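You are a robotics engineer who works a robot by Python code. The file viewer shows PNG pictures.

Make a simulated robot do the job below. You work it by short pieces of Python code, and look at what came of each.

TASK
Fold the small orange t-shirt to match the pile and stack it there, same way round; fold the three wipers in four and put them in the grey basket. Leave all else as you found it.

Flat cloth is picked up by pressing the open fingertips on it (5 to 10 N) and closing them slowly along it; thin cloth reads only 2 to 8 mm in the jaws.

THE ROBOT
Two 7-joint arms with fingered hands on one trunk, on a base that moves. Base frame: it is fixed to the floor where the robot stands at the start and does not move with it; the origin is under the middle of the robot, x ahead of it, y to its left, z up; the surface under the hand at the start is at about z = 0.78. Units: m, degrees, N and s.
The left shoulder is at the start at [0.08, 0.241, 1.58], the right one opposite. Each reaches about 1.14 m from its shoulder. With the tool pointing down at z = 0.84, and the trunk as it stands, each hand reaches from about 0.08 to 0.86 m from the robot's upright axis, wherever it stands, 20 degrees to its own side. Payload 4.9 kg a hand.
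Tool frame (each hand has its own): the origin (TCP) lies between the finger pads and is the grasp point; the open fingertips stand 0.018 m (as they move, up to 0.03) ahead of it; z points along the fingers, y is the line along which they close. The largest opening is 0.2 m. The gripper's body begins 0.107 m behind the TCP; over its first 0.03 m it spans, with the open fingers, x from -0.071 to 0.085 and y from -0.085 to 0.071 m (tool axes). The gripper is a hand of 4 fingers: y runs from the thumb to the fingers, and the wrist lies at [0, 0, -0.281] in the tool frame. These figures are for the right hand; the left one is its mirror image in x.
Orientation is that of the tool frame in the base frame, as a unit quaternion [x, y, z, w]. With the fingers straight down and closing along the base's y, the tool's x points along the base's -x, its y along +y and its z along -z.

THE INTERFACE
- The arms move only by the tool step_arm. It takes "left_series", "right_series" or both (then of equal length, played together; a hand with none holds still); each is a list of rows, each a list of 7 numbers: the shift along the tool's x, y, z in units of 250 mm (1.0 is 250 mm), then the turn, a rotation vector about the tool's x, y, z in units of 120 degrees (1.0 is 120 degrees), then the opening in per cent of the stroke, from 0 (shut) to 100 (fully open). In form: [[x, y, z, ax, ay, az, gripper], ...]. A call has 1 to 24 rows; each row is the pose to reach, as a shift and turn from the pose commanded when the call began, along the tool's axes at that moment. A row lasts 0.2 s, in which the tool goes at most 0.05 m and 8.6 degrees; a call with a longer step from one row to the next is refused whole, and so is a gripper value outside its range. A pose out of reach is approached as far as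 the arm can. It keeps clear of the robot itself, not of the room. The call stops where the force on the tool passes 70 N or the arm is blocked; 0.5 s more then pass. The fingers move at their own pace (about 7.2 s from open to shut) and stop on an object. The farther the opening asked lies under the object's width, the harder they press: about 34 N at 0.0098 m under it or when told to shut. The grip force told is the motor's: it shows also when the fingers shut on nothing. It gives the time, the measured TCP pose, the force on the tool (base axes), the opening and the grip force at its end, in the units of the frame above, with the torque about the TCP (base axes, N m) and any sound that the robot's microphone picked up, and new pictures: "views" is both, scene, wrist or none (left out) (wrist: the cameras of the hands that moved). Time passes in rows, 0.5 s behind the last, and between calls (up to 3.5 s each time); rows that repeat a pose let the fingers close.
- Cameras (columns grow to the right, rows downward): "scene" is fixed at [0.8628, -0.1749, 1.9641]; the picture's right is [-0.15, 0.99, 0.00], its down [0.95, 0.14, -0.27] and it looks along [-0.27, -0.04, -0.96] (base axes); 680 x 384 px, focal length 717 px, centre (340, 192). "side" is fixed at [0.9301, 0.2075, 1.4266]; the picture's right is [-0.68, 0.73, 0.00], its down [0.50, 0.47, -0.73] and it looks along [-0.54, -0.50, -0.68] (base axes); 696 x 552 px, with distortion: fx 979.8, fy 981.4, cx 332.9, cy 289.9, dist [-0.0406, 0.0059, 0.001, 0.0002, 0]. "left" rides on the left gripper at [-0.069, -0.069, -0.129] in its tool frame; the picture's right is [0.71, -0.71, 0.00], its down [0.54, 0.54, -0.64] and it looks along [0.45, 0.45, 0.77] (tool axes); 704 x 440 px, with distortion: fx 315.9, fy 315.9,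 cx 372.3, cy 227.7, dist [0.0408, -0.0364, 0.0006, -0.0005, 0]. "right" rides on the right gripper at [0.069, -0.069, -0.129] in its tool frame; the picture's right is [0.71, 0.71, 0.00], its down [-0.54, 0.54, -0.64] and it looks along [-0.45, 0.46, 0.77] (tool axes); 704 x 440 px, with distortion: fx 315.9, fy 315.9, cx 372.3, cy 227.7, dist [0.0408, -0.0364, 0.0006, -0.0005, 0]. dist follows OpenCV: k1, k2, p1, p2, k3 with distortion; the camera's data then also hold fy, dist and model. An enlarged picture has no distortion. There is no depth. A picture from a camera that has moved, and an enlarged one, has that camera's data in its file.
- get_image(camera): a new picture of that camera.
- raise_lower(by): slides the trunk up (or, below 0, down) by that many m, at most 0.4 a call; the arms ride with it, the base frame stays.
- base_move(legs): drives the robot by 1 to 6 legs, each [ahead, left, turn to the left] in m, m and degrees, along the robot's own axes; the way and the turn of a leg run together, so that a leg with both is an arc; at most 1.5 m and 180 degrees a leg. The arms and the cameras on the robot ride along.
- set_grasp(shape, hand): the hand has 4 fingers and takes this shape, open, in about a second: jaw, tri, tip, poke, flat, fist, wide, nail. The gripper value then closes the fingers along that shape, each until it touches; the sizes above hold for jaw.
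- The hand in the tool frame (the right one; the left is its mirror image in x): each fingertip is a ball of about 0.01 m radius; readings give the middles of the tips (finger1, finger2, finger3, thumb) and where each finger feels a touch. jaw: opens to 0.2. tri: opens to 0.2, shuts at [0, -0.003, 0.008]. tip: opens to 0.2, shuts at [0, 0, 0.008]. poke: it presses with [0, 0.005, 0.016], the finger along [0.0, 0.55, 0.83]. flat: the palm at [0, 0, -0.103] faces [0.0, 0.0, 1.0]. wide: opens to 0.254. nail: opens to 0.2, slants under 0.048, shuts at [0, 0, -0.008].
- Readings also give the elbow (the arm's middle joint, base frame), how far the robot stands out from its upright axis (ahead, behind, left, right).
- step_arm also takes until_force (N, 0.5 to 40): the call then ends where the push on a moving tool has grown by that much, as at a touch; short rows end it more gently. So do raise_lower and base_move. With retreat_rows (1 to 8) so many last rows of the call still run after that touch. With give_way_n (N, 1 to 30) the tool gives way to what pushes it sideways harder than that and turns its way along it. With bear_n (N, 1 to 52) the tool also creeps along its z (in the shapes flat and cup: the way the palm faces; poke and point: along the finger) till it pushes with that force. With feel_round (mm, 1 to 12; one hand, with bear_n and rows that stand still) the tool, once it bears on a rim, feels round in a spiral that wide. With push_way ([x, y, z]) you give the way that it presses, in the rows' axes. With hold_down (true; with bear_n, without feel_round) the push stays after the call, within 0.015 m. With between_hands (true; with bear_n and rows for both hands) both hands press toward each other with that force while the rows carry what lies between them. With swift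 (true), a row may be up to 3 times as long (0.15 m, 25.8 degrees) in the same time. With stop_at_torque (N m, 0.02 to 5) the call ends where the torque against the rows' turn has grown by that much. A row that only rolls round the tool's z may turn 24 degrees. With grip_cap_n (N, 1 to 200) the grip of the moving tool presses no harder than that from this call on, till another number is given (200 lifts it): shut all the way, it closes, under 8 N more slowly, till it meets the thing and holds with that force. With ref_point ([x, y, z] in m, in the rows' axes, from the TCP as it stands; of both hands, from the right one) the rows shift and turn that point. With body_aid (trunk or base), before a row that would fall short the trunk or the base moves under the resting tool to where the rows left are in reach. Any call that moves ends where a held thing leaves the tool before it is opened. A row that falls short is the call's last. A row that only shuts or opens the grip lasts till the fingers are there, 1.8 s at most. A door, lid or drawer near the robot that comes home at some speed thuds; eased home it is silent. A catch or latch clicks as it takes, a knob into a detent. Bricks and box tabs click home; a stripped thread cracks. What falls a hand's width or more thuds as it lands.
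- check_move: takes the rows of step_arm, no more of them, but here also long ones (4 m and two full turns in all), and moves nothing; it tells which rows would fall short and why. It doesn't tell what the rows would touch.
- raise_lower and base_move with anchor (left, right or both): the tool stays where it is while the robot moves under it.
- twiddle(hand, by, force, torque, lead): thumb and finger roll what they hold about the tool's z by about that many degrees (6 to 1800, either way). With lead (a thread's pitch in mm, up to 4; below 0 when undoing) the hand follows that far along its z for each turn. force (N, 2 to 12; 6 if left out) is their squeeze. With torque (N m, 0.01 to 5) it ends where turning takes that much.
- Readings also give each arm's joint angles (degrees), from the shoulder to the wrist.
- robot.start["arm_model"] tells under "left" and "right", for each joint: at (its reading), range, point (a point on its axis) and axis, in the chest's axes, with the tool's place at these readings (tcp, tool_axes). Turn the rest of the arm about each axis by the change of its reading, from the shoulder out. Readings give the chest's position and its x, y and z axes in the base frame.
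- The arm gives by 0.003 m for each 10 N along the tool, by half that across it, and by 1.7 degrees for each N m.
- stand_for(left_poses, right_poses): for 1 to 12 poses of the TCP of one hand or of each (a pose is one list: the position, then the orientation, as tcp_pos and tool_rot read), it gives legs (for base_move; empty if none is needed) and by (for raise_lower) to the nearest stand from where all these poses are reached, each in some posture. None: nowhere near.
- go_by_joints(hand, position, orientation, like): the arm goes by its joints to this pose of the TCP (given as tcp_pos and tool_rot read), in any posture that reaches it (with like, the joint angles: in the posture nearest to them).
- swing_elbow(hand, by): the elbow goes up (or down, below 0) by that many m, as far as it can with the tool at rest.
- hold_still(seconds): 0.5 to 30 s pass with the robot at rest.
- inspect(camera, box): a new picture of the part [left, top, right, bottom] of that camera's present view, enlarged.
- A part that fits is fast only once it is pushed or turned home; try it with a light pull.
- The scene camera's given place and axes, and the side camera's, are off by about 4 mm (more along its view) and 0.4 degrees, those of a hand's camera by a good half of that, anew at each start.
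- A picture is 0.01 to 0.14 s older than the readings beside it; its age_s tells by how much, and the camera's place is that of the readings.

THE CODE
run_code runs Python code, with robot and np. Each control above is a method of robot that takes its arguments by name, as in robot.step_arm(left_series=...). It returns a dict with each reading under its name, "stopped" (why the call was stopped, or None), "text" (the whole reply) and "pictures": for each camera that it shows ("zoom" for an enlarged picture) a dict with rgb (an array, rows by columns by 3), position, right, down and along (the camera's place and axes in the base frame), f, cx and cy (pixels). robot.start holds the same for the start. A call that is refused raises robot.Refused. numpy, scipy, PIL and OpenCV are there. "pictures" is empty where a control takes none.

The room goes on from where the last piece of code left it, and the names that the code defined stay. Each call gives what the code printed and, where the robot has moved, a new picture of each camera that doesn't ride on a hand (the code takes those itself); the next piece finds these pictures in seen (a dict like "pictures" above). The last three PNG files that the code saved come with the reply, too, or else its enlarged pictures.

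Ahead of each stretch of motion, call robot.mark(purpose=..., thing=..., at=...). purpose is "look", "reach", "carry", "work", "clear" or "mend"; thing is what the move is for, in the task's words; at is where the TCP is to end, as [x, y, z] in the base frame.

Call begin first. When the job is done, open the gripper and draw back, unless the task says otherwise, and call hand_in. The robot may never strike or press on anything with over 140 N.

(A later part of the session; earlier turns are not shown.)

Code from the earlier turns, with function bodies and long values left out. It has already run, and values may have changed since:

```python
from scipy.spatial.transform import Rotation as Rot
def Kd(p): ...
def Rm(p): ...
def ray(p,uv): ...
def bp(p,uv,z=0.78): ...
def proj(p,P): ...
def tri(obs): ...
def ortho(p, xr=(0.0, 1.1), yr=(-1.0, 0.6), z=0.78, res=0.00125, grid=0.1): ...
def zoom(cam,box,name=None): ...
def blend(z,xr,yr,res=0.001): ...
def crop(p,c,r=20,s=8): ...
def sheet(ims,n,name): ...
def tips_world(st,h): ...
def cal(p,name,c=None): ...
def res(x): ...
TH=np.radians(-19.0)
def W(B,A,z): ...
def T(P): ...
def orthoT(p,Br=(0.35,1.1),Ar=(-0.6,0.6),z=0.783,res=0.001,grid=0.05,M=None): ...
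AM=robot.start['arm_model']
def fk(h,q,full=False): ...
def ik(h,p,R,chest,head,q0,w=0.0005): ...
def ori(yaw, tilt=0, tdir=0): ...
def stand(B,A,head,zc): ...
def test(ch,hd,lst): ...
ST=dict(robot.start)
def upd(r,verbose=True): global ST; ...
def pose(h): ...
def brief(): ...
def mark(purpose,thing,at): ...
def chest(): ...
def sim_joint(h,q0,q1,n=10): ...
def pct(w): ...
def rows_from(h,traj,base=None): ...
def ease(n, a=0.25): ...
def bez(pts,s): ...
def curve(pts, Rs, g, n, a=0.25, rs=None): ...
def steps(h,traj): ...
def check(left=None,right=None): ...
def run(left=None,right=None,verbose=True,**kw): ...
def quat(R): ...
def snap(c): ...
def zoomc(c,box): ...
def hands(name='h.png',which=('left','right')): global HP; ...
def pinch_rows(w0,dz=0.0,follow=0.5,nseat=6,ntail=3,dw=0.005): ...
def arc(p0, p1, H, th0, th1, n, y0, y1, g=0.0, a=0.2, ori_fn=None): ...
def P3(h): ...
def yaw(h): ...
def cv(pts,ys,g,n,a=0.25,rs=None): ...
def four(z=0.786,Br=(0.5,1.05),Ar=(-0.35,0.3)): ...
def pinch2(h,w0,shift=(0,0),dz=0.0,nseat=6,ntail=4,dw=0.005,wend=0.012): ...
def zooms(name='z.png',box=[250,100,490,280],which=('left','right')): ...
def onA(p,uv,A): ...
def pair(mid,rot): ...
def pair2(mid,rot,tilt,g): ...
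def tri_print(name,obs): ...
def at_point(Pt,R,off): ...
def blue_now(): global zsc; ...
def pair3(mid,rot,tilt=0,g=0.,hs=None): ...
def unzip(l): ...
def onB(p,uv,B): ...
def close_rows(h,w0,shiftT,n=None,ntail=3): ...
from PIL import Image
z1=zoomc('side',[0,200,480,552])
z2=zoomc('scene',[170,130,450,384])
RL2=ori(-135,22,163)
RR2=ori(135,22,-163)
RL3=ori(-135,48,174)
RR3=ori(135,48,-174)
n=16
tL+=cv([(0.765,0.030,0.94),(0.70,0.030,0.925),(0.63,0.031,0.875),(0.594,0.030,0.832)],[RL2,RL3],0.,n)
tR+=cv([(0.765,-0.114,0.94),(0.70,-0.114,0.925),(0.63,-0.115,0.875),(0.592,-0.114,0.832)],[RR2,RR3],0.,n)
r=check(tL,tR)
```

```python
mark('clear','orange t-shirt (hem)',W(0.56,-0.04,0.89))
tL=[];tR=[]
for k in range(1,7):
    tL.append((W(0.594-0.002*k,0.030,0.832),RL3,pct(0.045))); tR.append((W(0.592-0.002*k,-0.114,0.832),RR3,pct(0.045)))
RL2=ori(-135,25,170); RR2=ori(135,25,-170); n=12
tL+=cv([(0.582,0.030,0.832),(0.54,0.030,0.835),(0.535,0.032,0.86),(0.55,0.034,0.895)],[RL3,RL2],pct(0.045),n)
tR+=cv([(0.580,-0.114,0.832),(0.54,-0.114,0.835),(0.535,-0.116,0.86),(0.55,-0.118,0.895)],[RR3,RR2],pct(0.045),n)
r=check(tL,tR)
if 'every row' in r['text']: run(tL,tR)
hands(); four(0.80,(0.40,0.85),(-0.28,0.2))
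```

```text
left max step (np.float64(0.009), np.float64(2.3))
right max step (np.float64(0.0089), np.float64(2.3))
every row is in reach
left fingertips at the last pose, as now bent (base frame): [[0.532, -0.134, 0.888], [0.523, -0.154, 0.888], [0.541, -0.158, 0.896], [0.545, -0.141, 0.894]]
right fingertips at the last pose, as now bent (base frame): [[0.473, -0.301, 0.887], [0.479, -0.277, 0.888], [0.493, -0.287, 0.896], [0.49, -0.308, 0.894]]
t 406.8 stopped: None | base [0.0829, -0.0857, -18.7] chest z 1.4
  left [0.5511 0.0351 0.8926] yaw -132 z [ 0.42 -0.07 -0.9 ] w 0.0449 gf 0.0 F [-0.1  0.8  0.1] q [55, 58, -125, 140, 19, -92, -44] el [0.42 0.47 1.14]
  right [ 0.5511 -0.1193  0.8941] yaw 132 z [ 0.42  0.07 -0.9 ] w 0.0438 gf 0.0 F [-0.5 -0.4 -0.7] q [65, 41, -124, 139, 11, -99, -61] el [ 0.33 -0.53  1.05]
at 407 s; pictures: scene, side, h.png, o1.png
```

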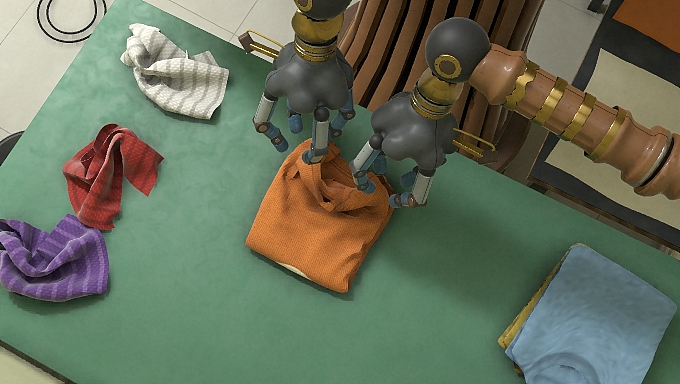

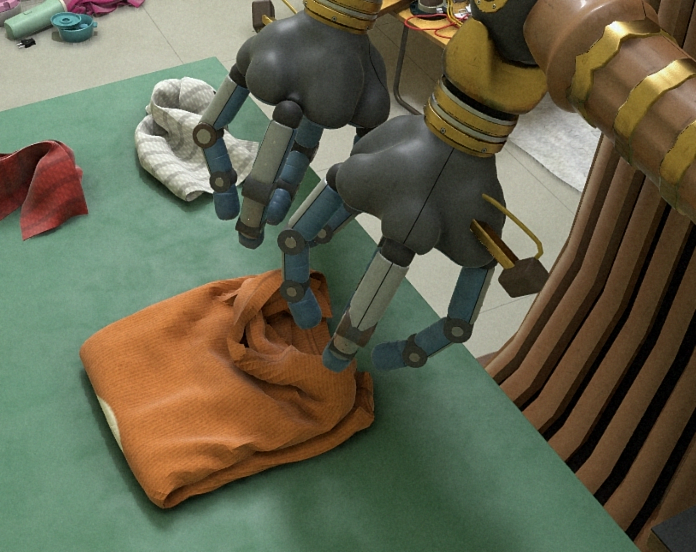

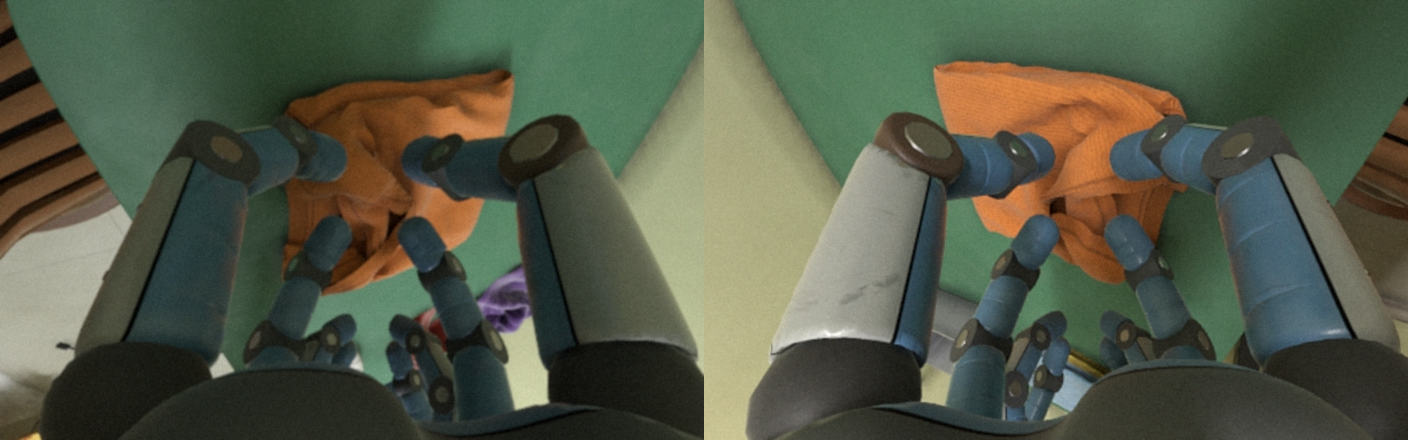

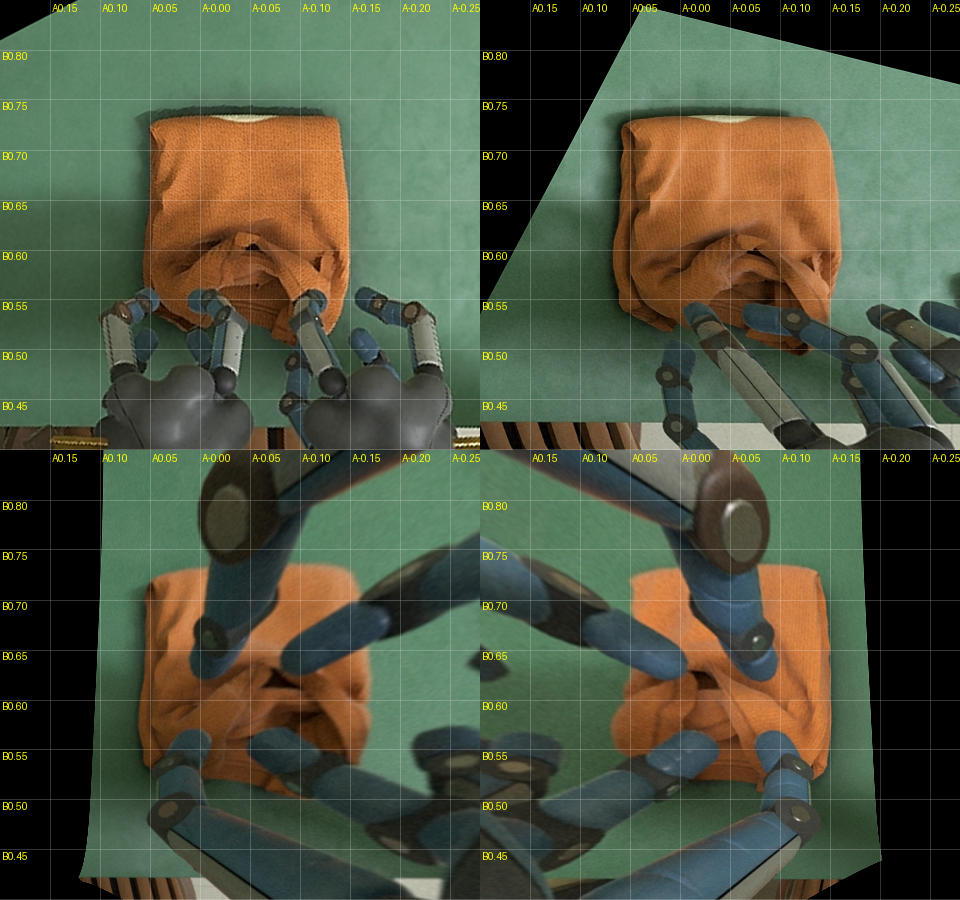

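```python
z1=zoomc('side',[60,230,420,520]); Image.fromarray(z1['rgb']).save('z1.png')
mark('reach','orange t-shirt (press on the packet)',W(0.625,-0.045,0.815))
RL=ori(-135,3,90); RR=ori(135,3,-90); n=11
tL=cv([P3('left'),(0.61,0.024,0.895),(0.625,0.021,0.87),(0.625,0.021,0.822)],[pose('left')[1],RL,RL],pct(0.045),n,rs=[0,0.8,1])
tR=cv([P3('right'),(0.61,-0.112,0.895),(0.625,-0.109,0.87),(0.625,-0.109,0.822)],[pose('right')[1],RR,RR],pct(0.045),n,rs=[0,0.8,1])
r=check(tL,tR)
if 'every row' in r['text']:
    run(tL,tR)
    tL=[(W(0.625,0.021,0.822-0.002*k),RL,pct(0.045)) for k in range(1,7)]
    tR=[(W(0.625,-0.109,0.822-0.002*k),RR,pct(0.045)) for k in range(1,7)]
    r=run(tL,tR,bear_n=4)
    print([l for l in r['text'].split('\n') if 'touch' in l])
hands()
```

```text
left max step (np.float64(0.0135), np.float64(3.4))
right max step (np.float64(0.0134), np.float64(3.5))
every row is in reach
left fingertips at the last pose, as now bent (base frame): [[0.583, -0.154, 0.813], [0.569, -0.198, 0.816], [0.612, -0.213, 0.816], [0.626, -0.17, 0.813]]
right fingertips at the last pose, as now bent (base frame): [[0.527, -0.32, 0.812], [0.541, -0.277, 0.815], [0.584, -0.292, 0.815], [0.57, -0.336, 0.811]]
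t 409.7 stopped: None | base [0.0829, -0.0857, -18.7] chest z 1.4
  left [0.6245 0.0206 0.8224] yaw -135 z [-0.   -0.05 -1.  ] w 0.0449 gf 0.1 F [ 0.9 -1.   2.4] q [45, 55, -107, 112, 53, -86, -63] el [0.46 0.42 1.14]
  right [ 0.6242 -0.1092  0.822 ] yaw 135 z [ 0.    0.05 -1.  ] w 0.0438 gf 0.1 F [-0.4  0.3 -1.4] q [49, 38, -97, 112, 40, -100, -74] el [ 0.4  -0.47  1.04]
t 411.4 stopped: None | base [0.0829, -0.0857, -18.7] chest z 1.4001
  left [0.6254 0.021  0.8127] yaw -135 z [-0.   -0.05 -1.  ] w 0.0449 gf 0.1 F [-0.4 -1.3  4.1] q [45, 55, -108, 111, 52, -86, -64] el [0.46 0.42 1.13]
  right [ 0.6254 -0.109   0.8092] yaw 135 z [-0.    0.05 -1.  ] w 0.0475 gf 2.4 F [-0.7 -0.4  5.6] q [49, 38, -98, 110, 39, -99, -75] el [ 0.39 -0.47  1.04]
[]
at 412 s; pictures: scene, side, z1.png, h.png
```

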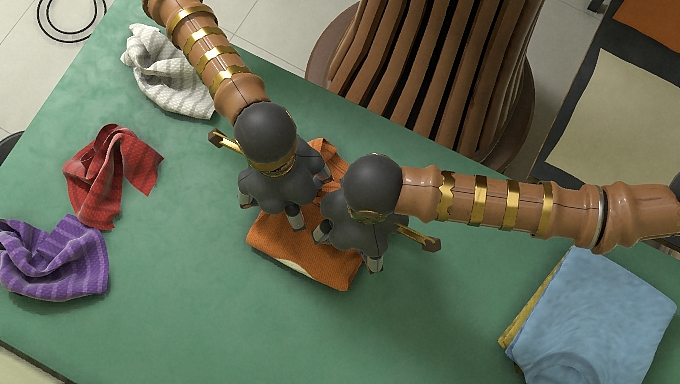

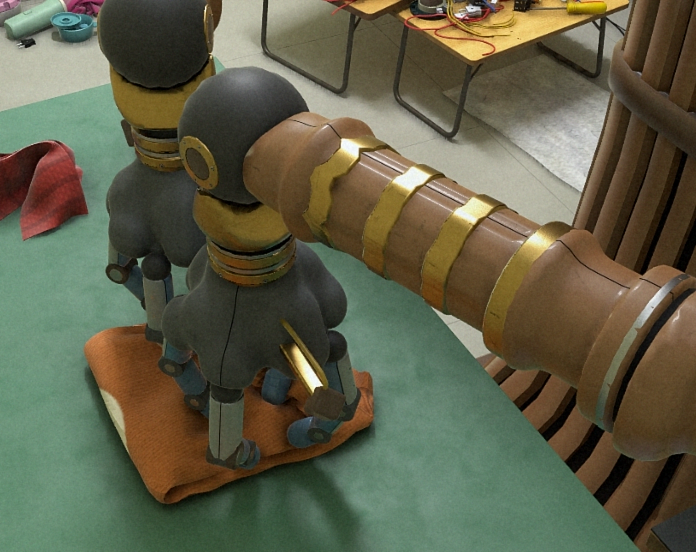

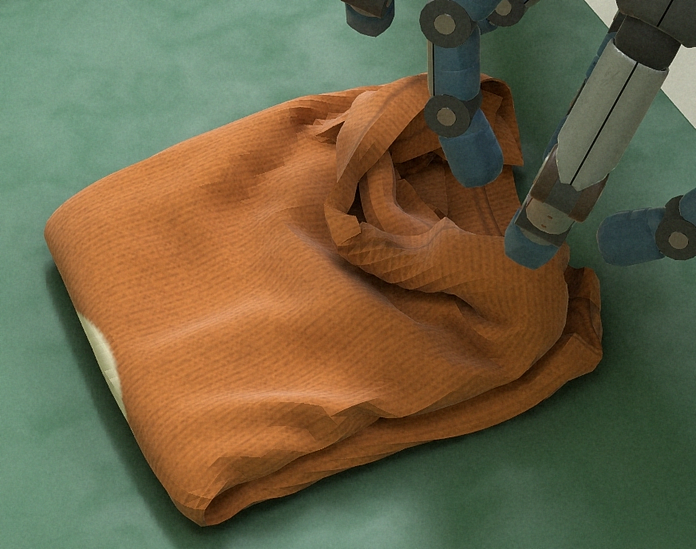

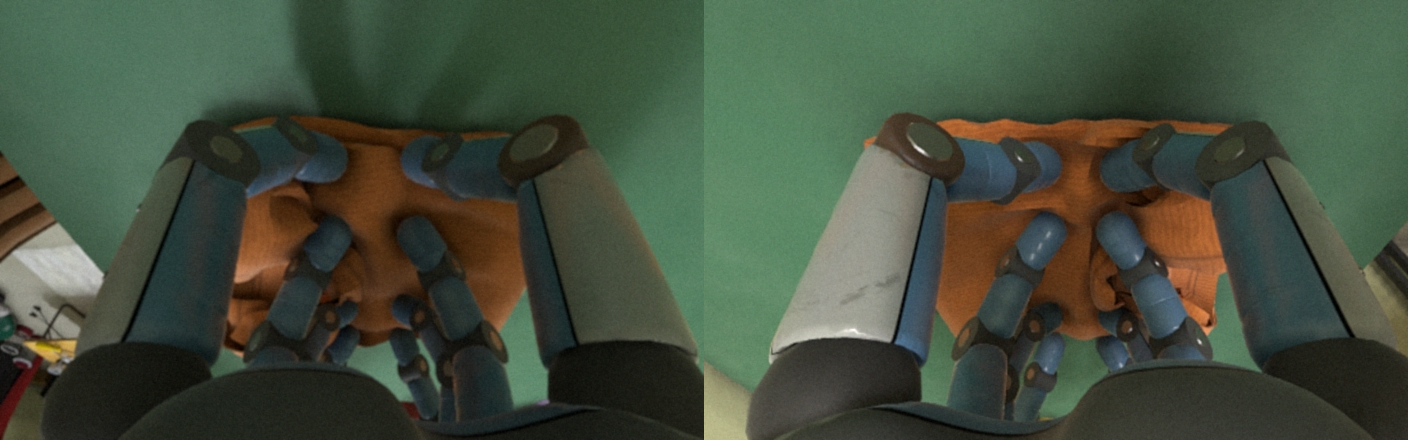

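```python
mark('work','orange t-shirt (slide to the table edge)',W(0.483,-0.045,0.812))
n=16; pl=P3('left'); pr=P3('right')
tL=cv([pl,pl+[-0.142,0,0]],[RL,RL],pct(0.045),n); tR=cv([pr,pr+[-0.139,0,0]],[RR,RR],pct(0.045),n)
r=check(tL,tR)
if 'every row' in r['text']: run(tL,tR,bear_n=4)
hands(); four(0.79,(0.28,0.70),(-0.28,0.2))
```

```text
left max step (np.float64(0.0108), np.float64(0.2))
right max step (np.float64(0.0106), np.float64(0.1))
every row is in reach
left fingertips at the last pose, as now bent (base frame): [[0.45, -0.108, 0.803], [0.436, -0.152, 0.806], [0.478, -0.166, 0.805], [0.493, -0.124, 0.803]]
right fingertips at the last pose, as now bent (base frame): [[0.403, -0.272, 0.801], [0.414, -0.241, 0.803], [0.446, -0.251, 0.802], [0.436, -0.285, 0.799]]
t 416.1 stopped: None | base [0.0829, -0.0857, -18.7] chest z 1.4
  left [0.4834 0.021  0.8086] yaw -135 z [ 0.   -0.05 -1.  ] w 0.0459 gf 0.0 F [2.2 0.7 3.6] q [54, 53, -123, 128, 41, -88, -50] el [0.41 0.44 1.11]
  right [ 0.4867 -0.109   0.8085] yaw 135 z [ 0.    0.05 -1.  ] w 0.0391 gf 0.7 F [ 1.3 -0.2  3.5] q [64, 38, -121, 127, 33, -100, -63] el [ 0.33 -0.51  1.03]
at 418 s; pictures: scene, side, h.png, o1.png
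```

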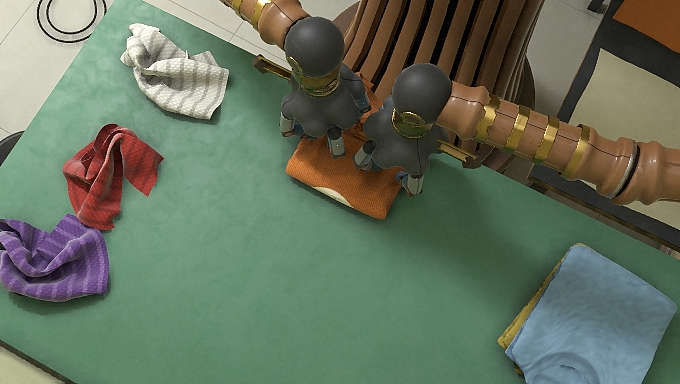

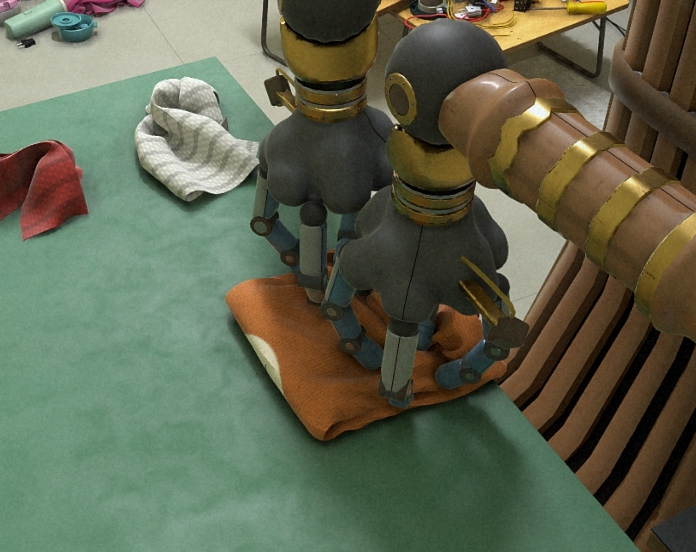

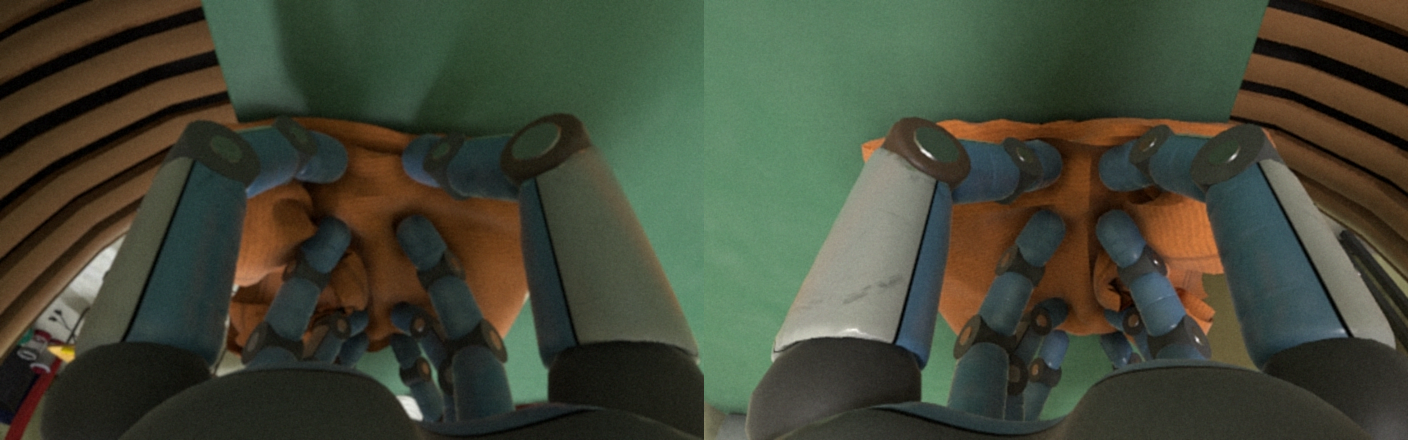

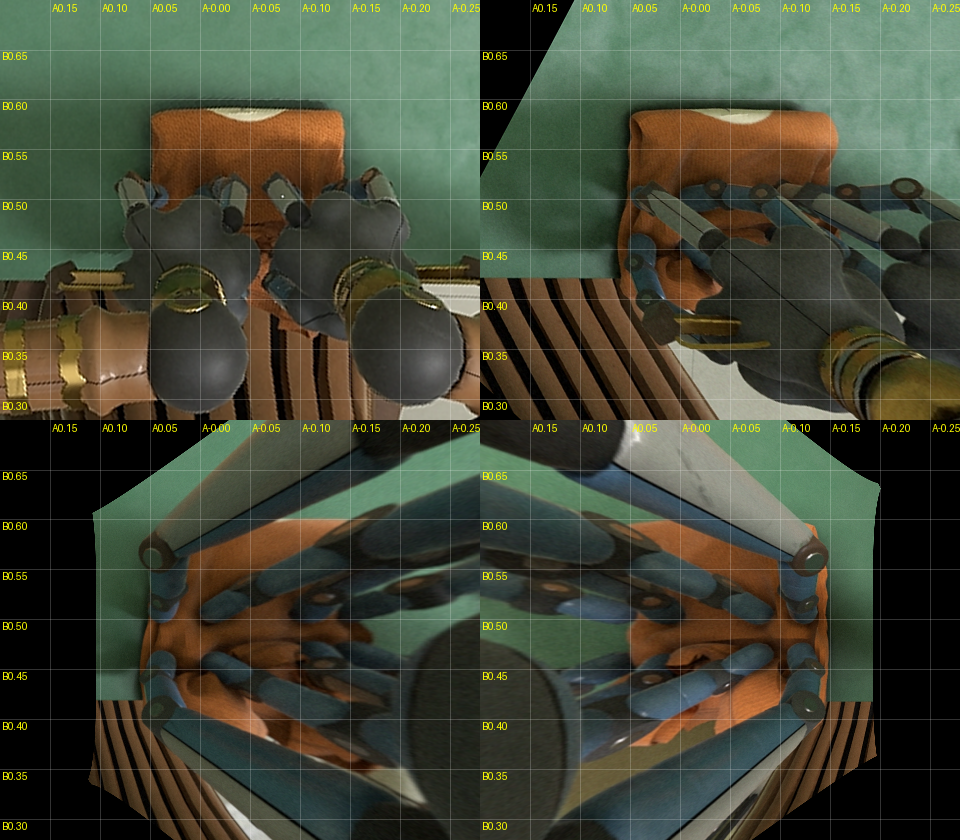

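```python
mark('reach','orange t-shirt (open end at the table edge)',W(0.34,-0.045,0.77))
r=upd(robot.raise_lower(by=0.12),False); brief()
r=upd(robot.base_move(legs=[[-0.206,0,0]]),False); brief()
print(T(np.r_[ST['robot x, y, heading'][:2],0]).round(3))
z1=zoomc('side',[200,200,560,480]); Image.fromarray(z1['rgb']).save('z1.png')
hands(); four(0.79,(0.28,0.70),(-0.28,0.2))
```

```text
t 420.1 stopped: None | base [0.0829, -0.0857, -18.7] chest z 1.5204
  left [0.4843 0.0209 0.9269] yaw -135 z [ 0.   -0.05 -1.  ] w 0.0457 gf 0.0 F [ 1.   1.2 -0.1] q [54, 52, -123, 127, 41, -88, -51] el [0.41 0.44 1.23]
  right [ 0.4867 -0.1097  0.9262] yaw 135 z [-0.    0.05 -1.  ] w 0.0433 gf 0.2 F [-0.2 -0.1 -1.5] q [64, 38, -121, 126, 33, -100, -63] el [ 0.33 -0.51  1.15]
t 422.3 stopped: None | base [-0.1145, -0.0216, -18.5] chest z 1.5204
  left [0.2746 0.0201 0.9277] yaw -135 z [ 0.01 -0.05 -1.  ] w 0.0457 gf 0.0 F [ 0.9  0.1 -1.3] q [54, 52, -123, 128, 41, -88, -51] el [0.2  0.44 1.23]
  right [ 0.278  -0.1102  0.9268] yaw 135 z [ 0.    0.05 -1.  ] w 0.0433 gf 0.1 F [-0.2 -0.4 -1.5] q [64, 38, -121, 126, 33, -100, -63] el [ 0.13 -0.51  1.15]
[-0.101 -0.058  0.   ]
at 422 s; pictures: scene, side, z1.png, h.png, o1.png
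```

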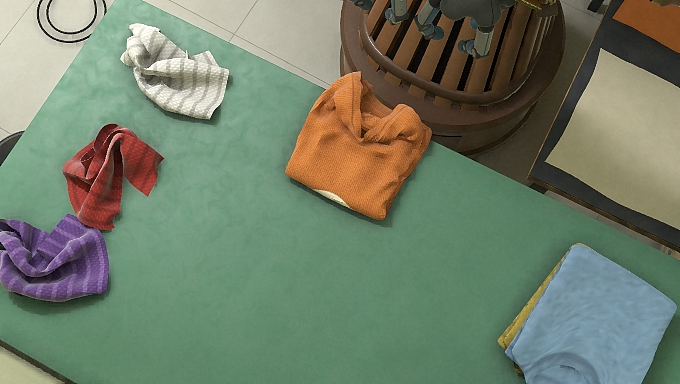

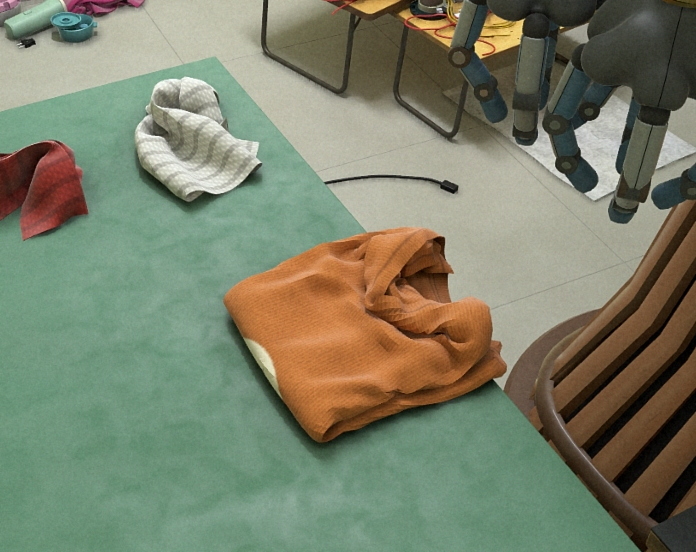

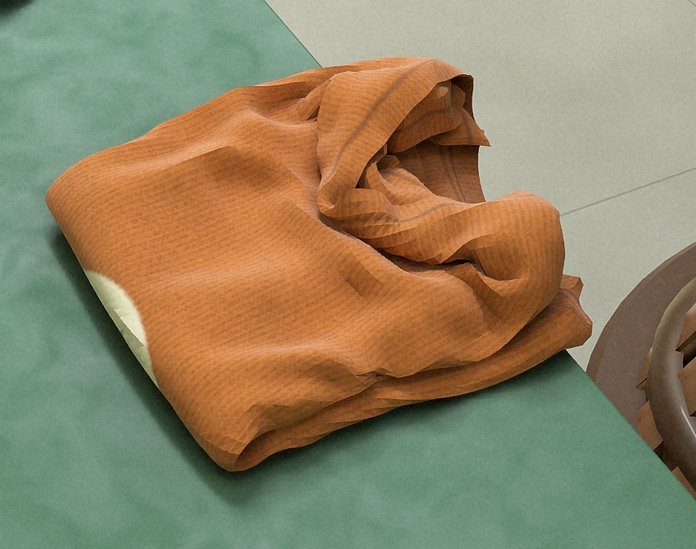

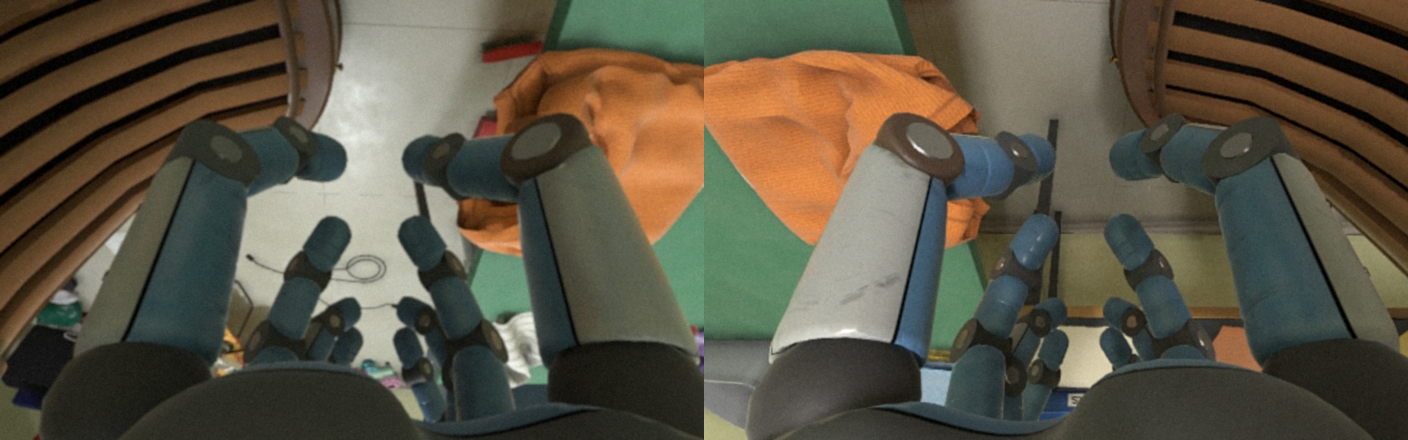

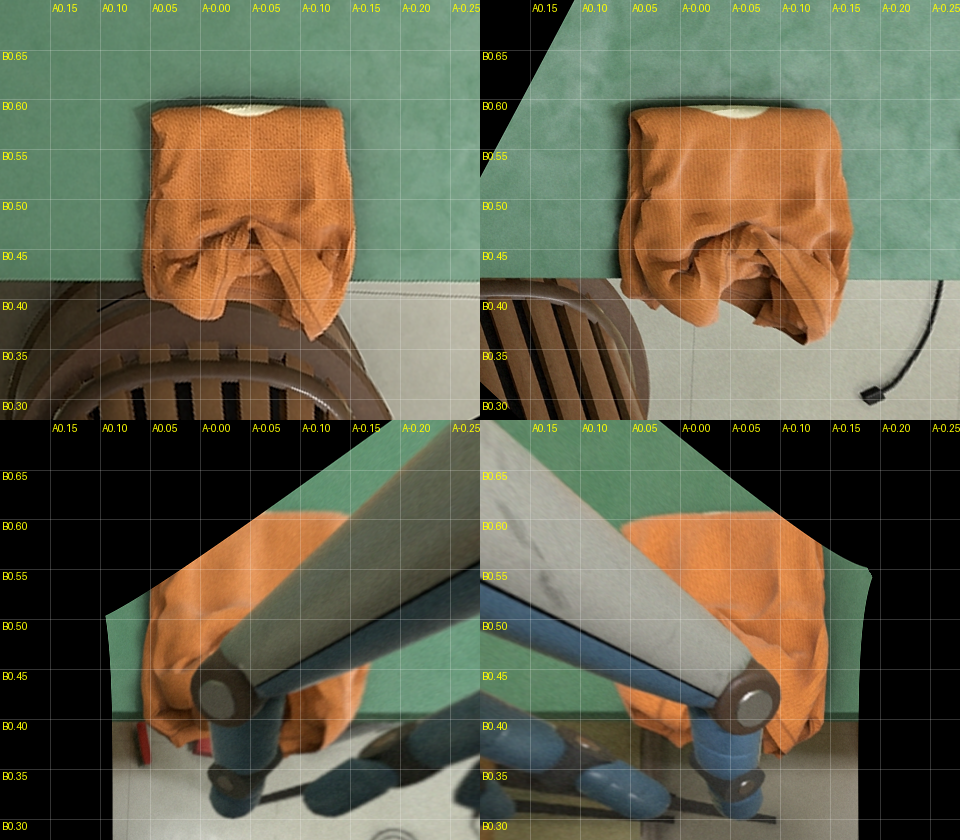

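```python
RL=ori(-145,70,170); RR=ori(145,70,-170); n=20
tL=cv([P3('left'),(0.27,0.04,0.84),(0.29,0.04,0.775),(0.335,0.034,0.775)],[pose('left')[1],RL,RL],pct(0.09),n,rs=[0,0.85,1])
tR=cv([P3('right'),(0.27,-0.13,0.84),(0.29,-0.135,0.775),(0.330,-0.128,0.775)],[pose('right')[1],RR,RR],pct(0.09),n,rs=[0,0.85,1])
r=check(tL,tR)
if 'every row' in r['text']: run(tL,tR)
hands()
z1=zoomc('side',[280,150,696,480]); Image.fromarray(z1['rgb']).save('z1.png')
```

```text
left max step (np.float64(0.0111), np.float64(5.0))
right max step (np.float64(0.0108), np.float64(5.0))
left hand would fall short: row 8, 9, 10, 11, 12, 13, 14, 15, 16, 17, 18, 19, 20 (row 8: joint 3 at its end (1 is at the shoulder); short by 0.009 m and 4.0 degrees; another posture of the arm reaches the last pose; with body_aid the robot looks for a place from which the rows are in reach)
right hand would fall short: row 8, 9, 10, 11, 12, 13, 14, 15, 16, 17, 18, 19, 20 (row 8: joint 3 at its end (1 is at the shoulder); short by 0.005 m and 2.0 degrees; another posture of the arm reaches the last pose; with body_aid the robot looks for a place from which the rows are in reach)
left fingertips at the last pose, as now bent (base frame): [[0.339, -0.057, 0.751], [0.316, -0.097, 0.751], [0.331, -0.104, 0.794], [0.353, -0.065, 0.794]]
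right fingertips at the last pose, as now bent (base frame): [[0.267, -0.251, 0.75], [0.274, -0.206, 0.75], [0.291, -0.209, 0.793], [0.283, -0.253, 0.793]]
at 422 s; pictures: scene, side, h.png, z1.png
```

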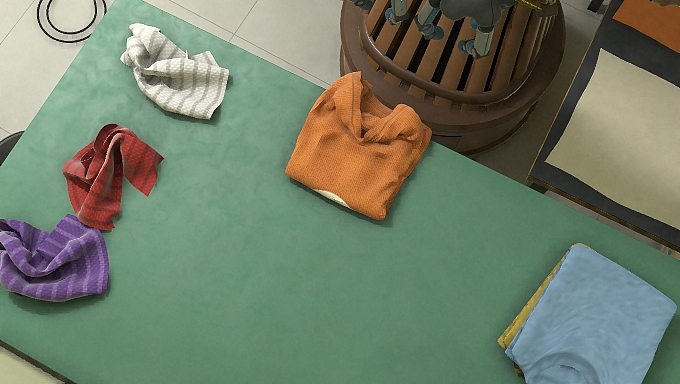

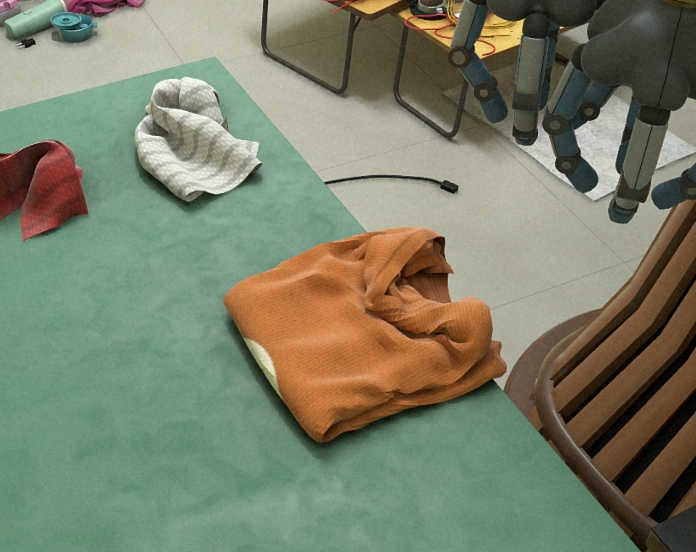

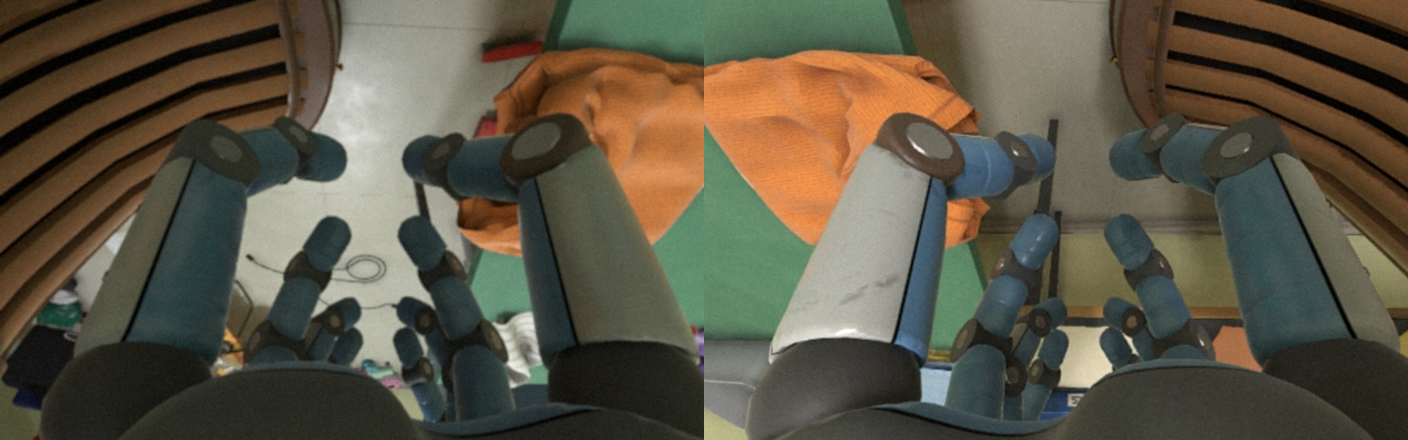

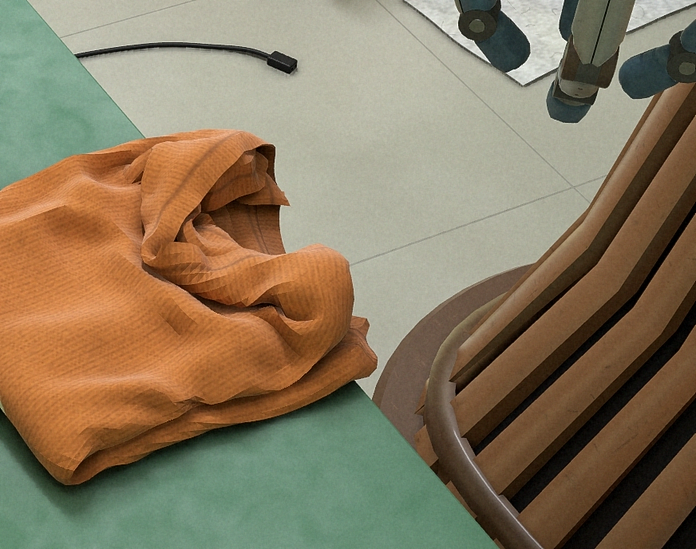

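```python
cp_,hd_=chest()
rng=np.random.default_rng(0)
def sols(h,p,R,cp,hd,n=40):
    out=[]
    rg=np.array(AM[h]['range'])
    for i in range(n):
        q0=rng.uniform(rg[:,0],rg[:,1])*0.8
        q,ep,er,el=ik(h,p,R,cp,hd,q0)
        if ep<0.002 and er<0.5: out.append((q,el))
    out.sort(key=lambda x:x[0][2]); return out
for q,el in sols('left',W(0.335,0.034,0.775),RL,cp_,hd_): print(q.round(),T(el).round(2))
```

```text
[ 38. -40. -19.  90. 108. -27.  90.] [-0.22  0.02  1.15]
[ 49. -43. -19.  90. -83.  36. -87.] [-0.19 -0.03  1.17]
[ 33. -39. -19.  90. -67.  24. -93.] [-0.23  0.04  1.15]
[ 33. -39. -19.  90. -66.  24. -93.] [-0.23  0.04  1.15]
[ 53. -44. -19.  90. -86.  39. -86.] [-0.18 -0.05  1.17]
[ 58. -45. -18.  90. -90.  43. -86.] [-0.16 -0.07  1.18]
[  25.  -38.  -18.   90.  -54.   19. -100.] [-0.24  0.07  1.14]
[  24.  -37.  -18.   90.  -52.   18. -102.] [-0.24  0.08  1.14]
[ 61. -46. -18.  90.  87. -45.  94.] [-0.15 -0.08  1.18]
[  20.  -37.  -17.   90.  -44.   16. -108.] [-0.24  0.09  1.14]
[  18.  -36.  -17.   90.  -40.   16. -111.] [-0.24  0.1   1.14]
[ 72. -48. -16.  90.  80. -55.  93.] [-0.1  -0.11  1.19]
[ 73. -48. -16.  90.  79. -55.  92.] [-0.1  -0.11  1.19]
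[ 11. -35. -16.  90. 161. -13.  52.] [-0.24  0.13  1.13]
[   0.  -34.  -14.   90.   16.   13. -157.] [-0.24  0.18  1.12]
[  -1.  -33.  -14.   90. -161.  -13.   20.] [-0.24  0.18  1.12]
[ -10.  -32.  -11.   90. -137.  -16.    1.] [-0.23  0.22  1.12]
[ -20.  -31.   -9.   90. -122.  -21.  -10.] [-0.21  0.25  1.12]
[-21. -31.  -8.  90.  60.  21. 169.] [-0.21  0.25  1.12]
[-21. -31.  -8.  90.  60.  21. 169.] [-0.21  0.25  1.12]
[ -43.  -30.   -2.   90. -100.  -33.  -20.] [-0.17  0.32  1.11]
[-57. -30.   3.  90.  88.  40. 158.] [-0.13  0.35  1.11]
[-80. -32.  10.  90. -81. -53. -21.] [-0.06  0.39  1.12]
at 422 s; pictures: none, as the robot has not moved
```

```python
def jpath(h,q1,n=9):
    q0=np.array(ST[h+'_joint angles']); cp,hd=chest(); Rc=Rot.from_euler('z',hd,degrees=True).as_matrix()
    for s in np.linspace(0,1,n):
        q=q0+(np.array(q1)-q0)*s; pp,RR,pts,_=fk(h,q,True)
        print('  ',round(s,2),'tcp',T(Rc@pp+cp).round(3),'z',T(Rc@RR[:,2]).round(2),'wrist',T(Rc@pts[5]+cp).round(2),'el',T(Rc@pts[3]+cp).round(2))
for tgt,R_ in[((0.27,0.06,0.85),ori(-145,45,170)),((0.29,0.05,0.80),ori(-145,60,170))]:
    q,ep,er,el=ik('left',W(*tgt),R_,cp_,hd_,np.array([-5,-32,-11,100,-20,-30,-90.]))
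    print(q.round(),ep,er); jpath('left',q)
```

```text
[ -20.  -42.   -8.  122.  -24.  -38. -108.] 1.626064477694684e-07 9.440640959241134e-05
   0.0 tcp [0.273 0.023 0.93 ] z [ 0.01 -0.05 -1.  ] wrist [0.27 0.04 1.21] el [0.2  0.45 1.23]
   0.12 tcp [ 0.326 -0.149  1.007] z [ 0.17 -0.39 -0.9 ] wrist [ 0.28 -0.04  1.26] el [0.2  0.36 1.17]
   0.25 tcp [ 0.36  -0.261  1.097] z [ 0.29 -0.63 -0.72] wrist [ 0.28 -0.08  1.3 ] el [0.17 0.28 1.13]
   0.38 tcp [ 0.388 -0.311  1.159] z [ 0.41 -0.74 -0.54] wrist [ 0.27 -0.1   1.31] el [0.12 0.21 1.1 ]
   0.5 tcp [ 0.411 -0.311  1.167] z [ 0.52 -0.73 -0.44] wrist [ 0.26 -0.11  1.29] el [0.04 0.17 1.08]
   0.62 tcp [ 0.416 -0.273  1.116] z [ 0.62 -0.64 -0.45] wrist [ 0.24 -0.09  1.24] el [-0.05  0.15  1.07]
   0.75 tcp [ 0.391 -0.2    1.024] z [ 0.68 -0.5  -0.53] wrist [ 0.2  -0.06  1.17] el [-0.14  0.17  1.09]
   0.88 tcp [ 0.337 -0.089  0.924] z [ 0.7  -0.32 -0.64] wrist [0.14 0.   1.1 ] el [-0.22  0.21  1.11]
   1.0 tcp [0.27 0.06 0.85] z [ 0.7  -0.12 -0.71] wrist [0.07 0.09 1.05] el [-0.28  0.27  1.16]
[   0.  -42.  -12.  104.  -38.   -4. -105.] 1.8885676454060372e-07 0.00019096557474073184
   0.0 tcp [0.273 0.023 0.93 ] z [ 0.01 -0.05 -1.  ] wrist [0.27 0.04 1.21] el [0.2  0.45 1.23]
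   0.12 tcp [ 0.358 -0.141  0.998] z [ 0.22 -0.41 -0.88] wrist [ 0.3  -0.03  1.25] el [0.19 0.37 1.17]
   0.25 tcp [ 0.429 -0.238  1.084] z [ 0.41 -0.63 -0.66] wrist [ 0.31 -0.06  1.27] el [0.16 0.3  1.13]
   0.38 tcp [ 0.491 -0.268  1.143] z [ 0.58 -0.68 -0.45] wrist [ 0.33 -0.08  1.27] el [0.11 0.23 1.1 ]
   0.5 tcp [ 0.533 -0.247  1.146] z [ 0.73 -0.61 -0.31] wrist [ 0.33 -0.08  1.23] el [0.04 0.18 1.08]
   0.62 tcp [ 0.541 -0.195  1.092] z [ 0.84 -0.47 -0.28] wrist [ 0.31 -0.06  1.17] el [-0.04  0.15  1.07]
   0.75 tcp [ 0.503 -0.127  0.998] z [ 0.89 -0.32 -0.33] wrist [ 0.25 -0.04  1.09] el [-0.12  0.14  1.09]
   0.88 tcp [ 0.416 -0.046  0.892] z [ 0.89 -0.21 -0.41] wrist [0.17 0.01 1.01] el [-0.21  0.15  1.11]
   1.0 tcp [0.29 0.05 0.8 ] z [ 0.85 -0.15 -0.5 ] wrist [0.05 0.09 0.94] el [-0.29  0.18  1.16]
at 422 s; pictures: none, as the robot has not moved
```

```python
def chest_at(Bb,Ab,hdT,z):
    cp,hd=chest(); b=np.array(ST['robot x, y, heading'][:2]); off=Rot.from_euler('z',-hd,degrees=True).apply(np.r_[cp[:2]-b,0])
    h2=np.degrees(TH)+hdT; p=W(Bb,Ab,0)+Rot.from_euler('z',h2,degrees=True).apply(off); p[2]=z; return p,h2
for Bb in(-0.10,-0.2,-0.3):
  for zc in(1.52,1.40,1.25):
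    c_,h_=chest_at(Bb,-0.055,0,zc); out=[]
    for h,tg,R_ in(('left',(0.33,0.034,0.775),RL),('left',(0.40,0.025,0.785),RL),('right',(0.33,-0.128,0.775),RR)):
        q,ep,er,el=ik(h,W(*tg),R_,c_,h_,np.array([50,50,-125,115,-10,-60,-40.]))
        out.append('%s %.3f'%(q.round().astype(int).tolist(),ep))
    print(Bb,zc,*out)
```

```text
-0.1 1.52 [24, 32, -144, 79, -35, -101, -8] 0.046 [44, 35, -144, 86, -46, -81, -18] 0.033 [24, 32, -144, 79, -35, -100, -7] 0.043
-0.1 1.4 [29, 47, -144, 111, -25, -110, -19] 0.045 [47, 47, -144, 112, -37, -87, -30] 0.029 [28, 47, -144, 111, -26, -110, -19] 0.043
-0.1 1.25 [37, 58, -144, 137, -28, -112, -30] 0.029 [52, 57, -144, 134, -37, -91, -38] 0.009 [36, 57, -144, 137, -28, -112, -30] 0.027
-0.2 1.52 [54, 34, -144, 83, -54, -68, -19] 0.027 [49, 40, -142, 83, -54, -63, -13] 0.000 [53, 34, -144, 83, -54, -69, -18] 0.024
-0.2 1.4 [56, 46, -144, 109, -41, -76, -33] 0.023 [53, 49, -141, 104, -46, -69, -26] 0.000 [55, 45, -144, 108, -42, -77, -32] 0.021
-0.2 1.25 [60, 56, -144, 130, -41, -81, -40] 0.002 [58, 55, -135, 125, -35, -75, -42] 0.000 [58, 55, -144, 130, -41, -82, -39] 0.001
-0.3 1.52 [54, 36, -136, 78, -60, -54, -15] 0.000 [37, 43, -132, 72, -49, -56, -8] 0.000 [51, 37, -136, 78, -58, -56, -14] 0.000
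-0.3 1.4 [53, 49, -139, 100, -45, -65, -25] 0.000 [49, 49, -130, 95, -41, -58, -27] 0.000 [52, 48, -138, 100, -45, -65, -25] 0.000
-0.3 1.25 [58, 56, -132, 122, -34, -70, -41] 0.000 [53, 56, -124, 115, -28, -65, -43] 0.000 [57, 55, -132, 121, -34, -71, -41] 0.000
at 422 s; pictures: none, as the robot has not moved
```

```python
b=snap('side')
for uv in[(450,187),(455,137),(600,200),(440,95),(340,95)]: print(uv,T(bp(b,uv,0.0)).round(2))
sheet([orthoT(b,(-1.0,0.5),(-1.0,0.6),0.0,0.003,0.25),orthoT(HP['left'],(-1.0,0.5),(-1.0,0.6),0.0,0.003,0.25),orthoT(HP['right'],(-1.0,0.5),(-1.0,0.6),0.0,0.003,0.25),orthoT(snap('scene'),(-1.0,0.5),(-1.0,0.6),0.0,0.003,0.25)],2,'o2.png')
print(ST['stands out'])
```

```text
(450, 187) [-0.33 -1.05  0.  ]
(455, 137) [-0.46 -1.22  0.  ]
(600, 200) [-0.62 -0.84  0.  ]
(440, 95) [-0.53 -1.41  0.  ]
(340, 95) [-0.29 -1.54  0.  ]
[0.45, 0.3, 0.57, 0.54]
at 422 s; pictures: o2.png
```

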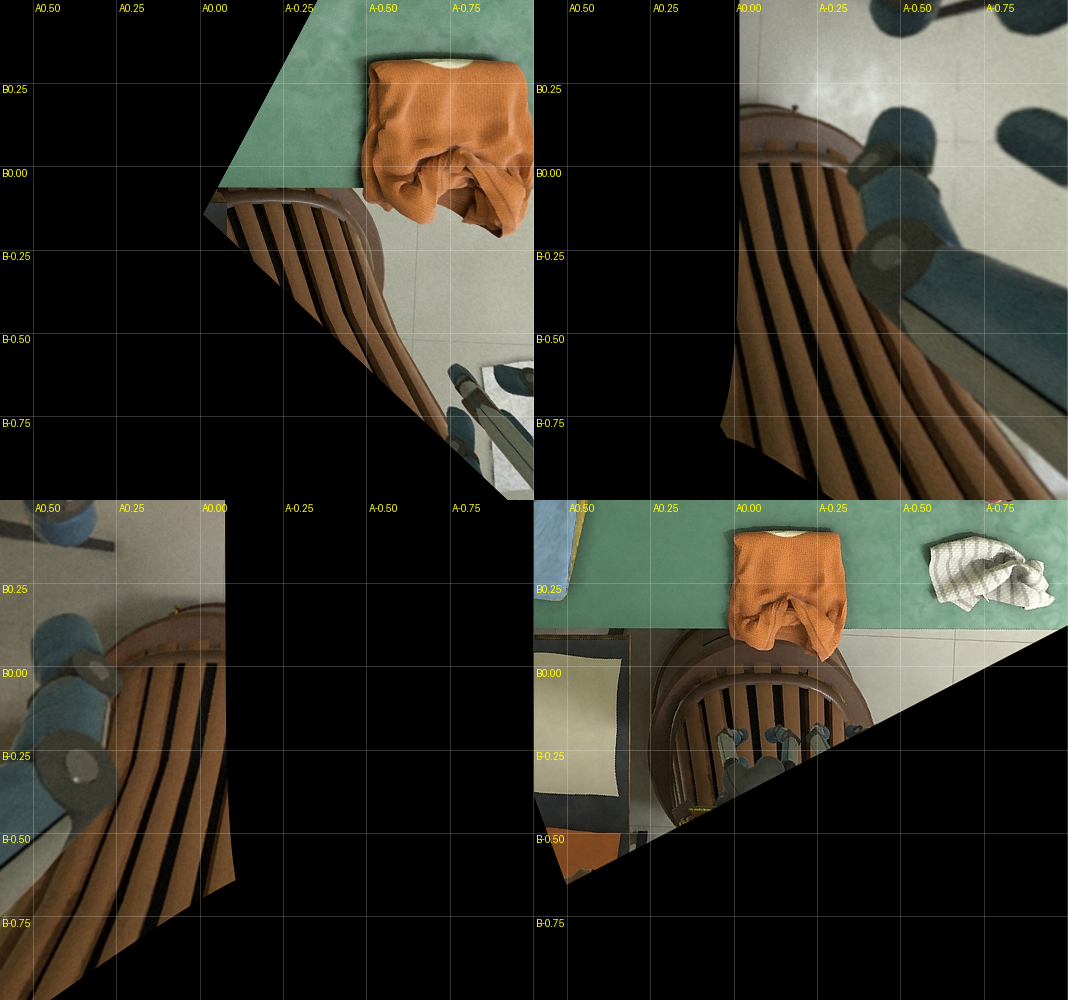

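```python
mark('reach','orange t-shirt (open end at the table edge)',W(0.335,-0.045,0.775))
r=upd(robot.base_move(legs=[[-0.20,-0.01,0]],anchor='both'),False); brief()
print(T(np.r_[ST['robot x, y, heading'][:2],0]).round(3))
n=20
tL=cv([P3('left'),(0.28,0.04,0.84),(0.30,0.04,0.775),(0.335,0.034,0.775)],[pose('left')[1],RL,RL],pct(0.09),n,rs=[0,0.9,1])
tR=cv([P3('right'),(0.28,-0.13,0.84),(0.295,-0.135,0.775),(0.330,-0.128,0.775)],[pose('right')[1],RR,RR],pct(0.09),n,rs=[0,0.9,1])
r=check(tL,tR)
if 'every row' in r['text']: run(tL,tR)
hands()
z1=zoomc('side',[280,150,696,480]); Image.fromarray(z1['rgb']).save('z1.png')
```

```text
t 427.0 stopped: None | base [-0.3057, 0.0391, -18.7] chest z 1.5203
  left [0.2752 0.0202 0.9269] yaw -135 z [ 0.   -0.05 -1.  ] w 0.0457 gf 0.1 F [ 0.2  1.6 -0.3] q [42, 57, -104, 103, 55, -83, -69] el [0.07 0.4  1.27]
  right [ 0.2783 -0.1102  0.9263] yaw 135 z [ 0.    0.05 -1.  ] w 0.0433 gf 0.1 F [ 0.1 -0.6 -0.6] q [40, 41, -90, 101, 43, -95, -77] el [ 0.03 -0.46  1.18]
[-0.302 -0.063  0.   ]
left max step (np.float64(0.0107), np.float64(4.8))
right max step (np.float64(0.0106), np.float64(4.8))
every row is in reach
left fingertips at the last pose, as now bent (base frame): [[0.339, -0.057, 0.752], [0.316, -0.097, 0.751], [0.33, -0.104, 0.795], [0.352, -0.064, 0.795]]
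right fingertips at the last pose, as now bent (base frame): [[0.266, -0.251, 0.751], [0.274, -0.206, 0.751], [0.29, -0.209, 0.793], [0.282, -0.253, 0.793]]
t 431.9 stopped: None | base [-0.3057, 0.0391, -18.7] chest z 1.5202
  left [0.3348 0.0339 0.7756] yaw -119 z [ 0.92 -0.16 -0.35] w 0.0894 gf 0.1 F [-2.5  2.2 -0.8] q [63, 33, -135, 79, -65, -47, -18] el [-0.1   0.36  1.13]
  right [ 0.3291 -0.1279  0.7756] yaw 119 z [ 0.92  0.16 -0.34] w 0.0883 gf 0.1 F [-0.4 -0.4 -0.6] q [70, 26, -134, 78, -70, -43, -24] el [-0.13 -0.45  1.1 ]
at 432 s; pictures: scene, side, h.png, z1.png
```

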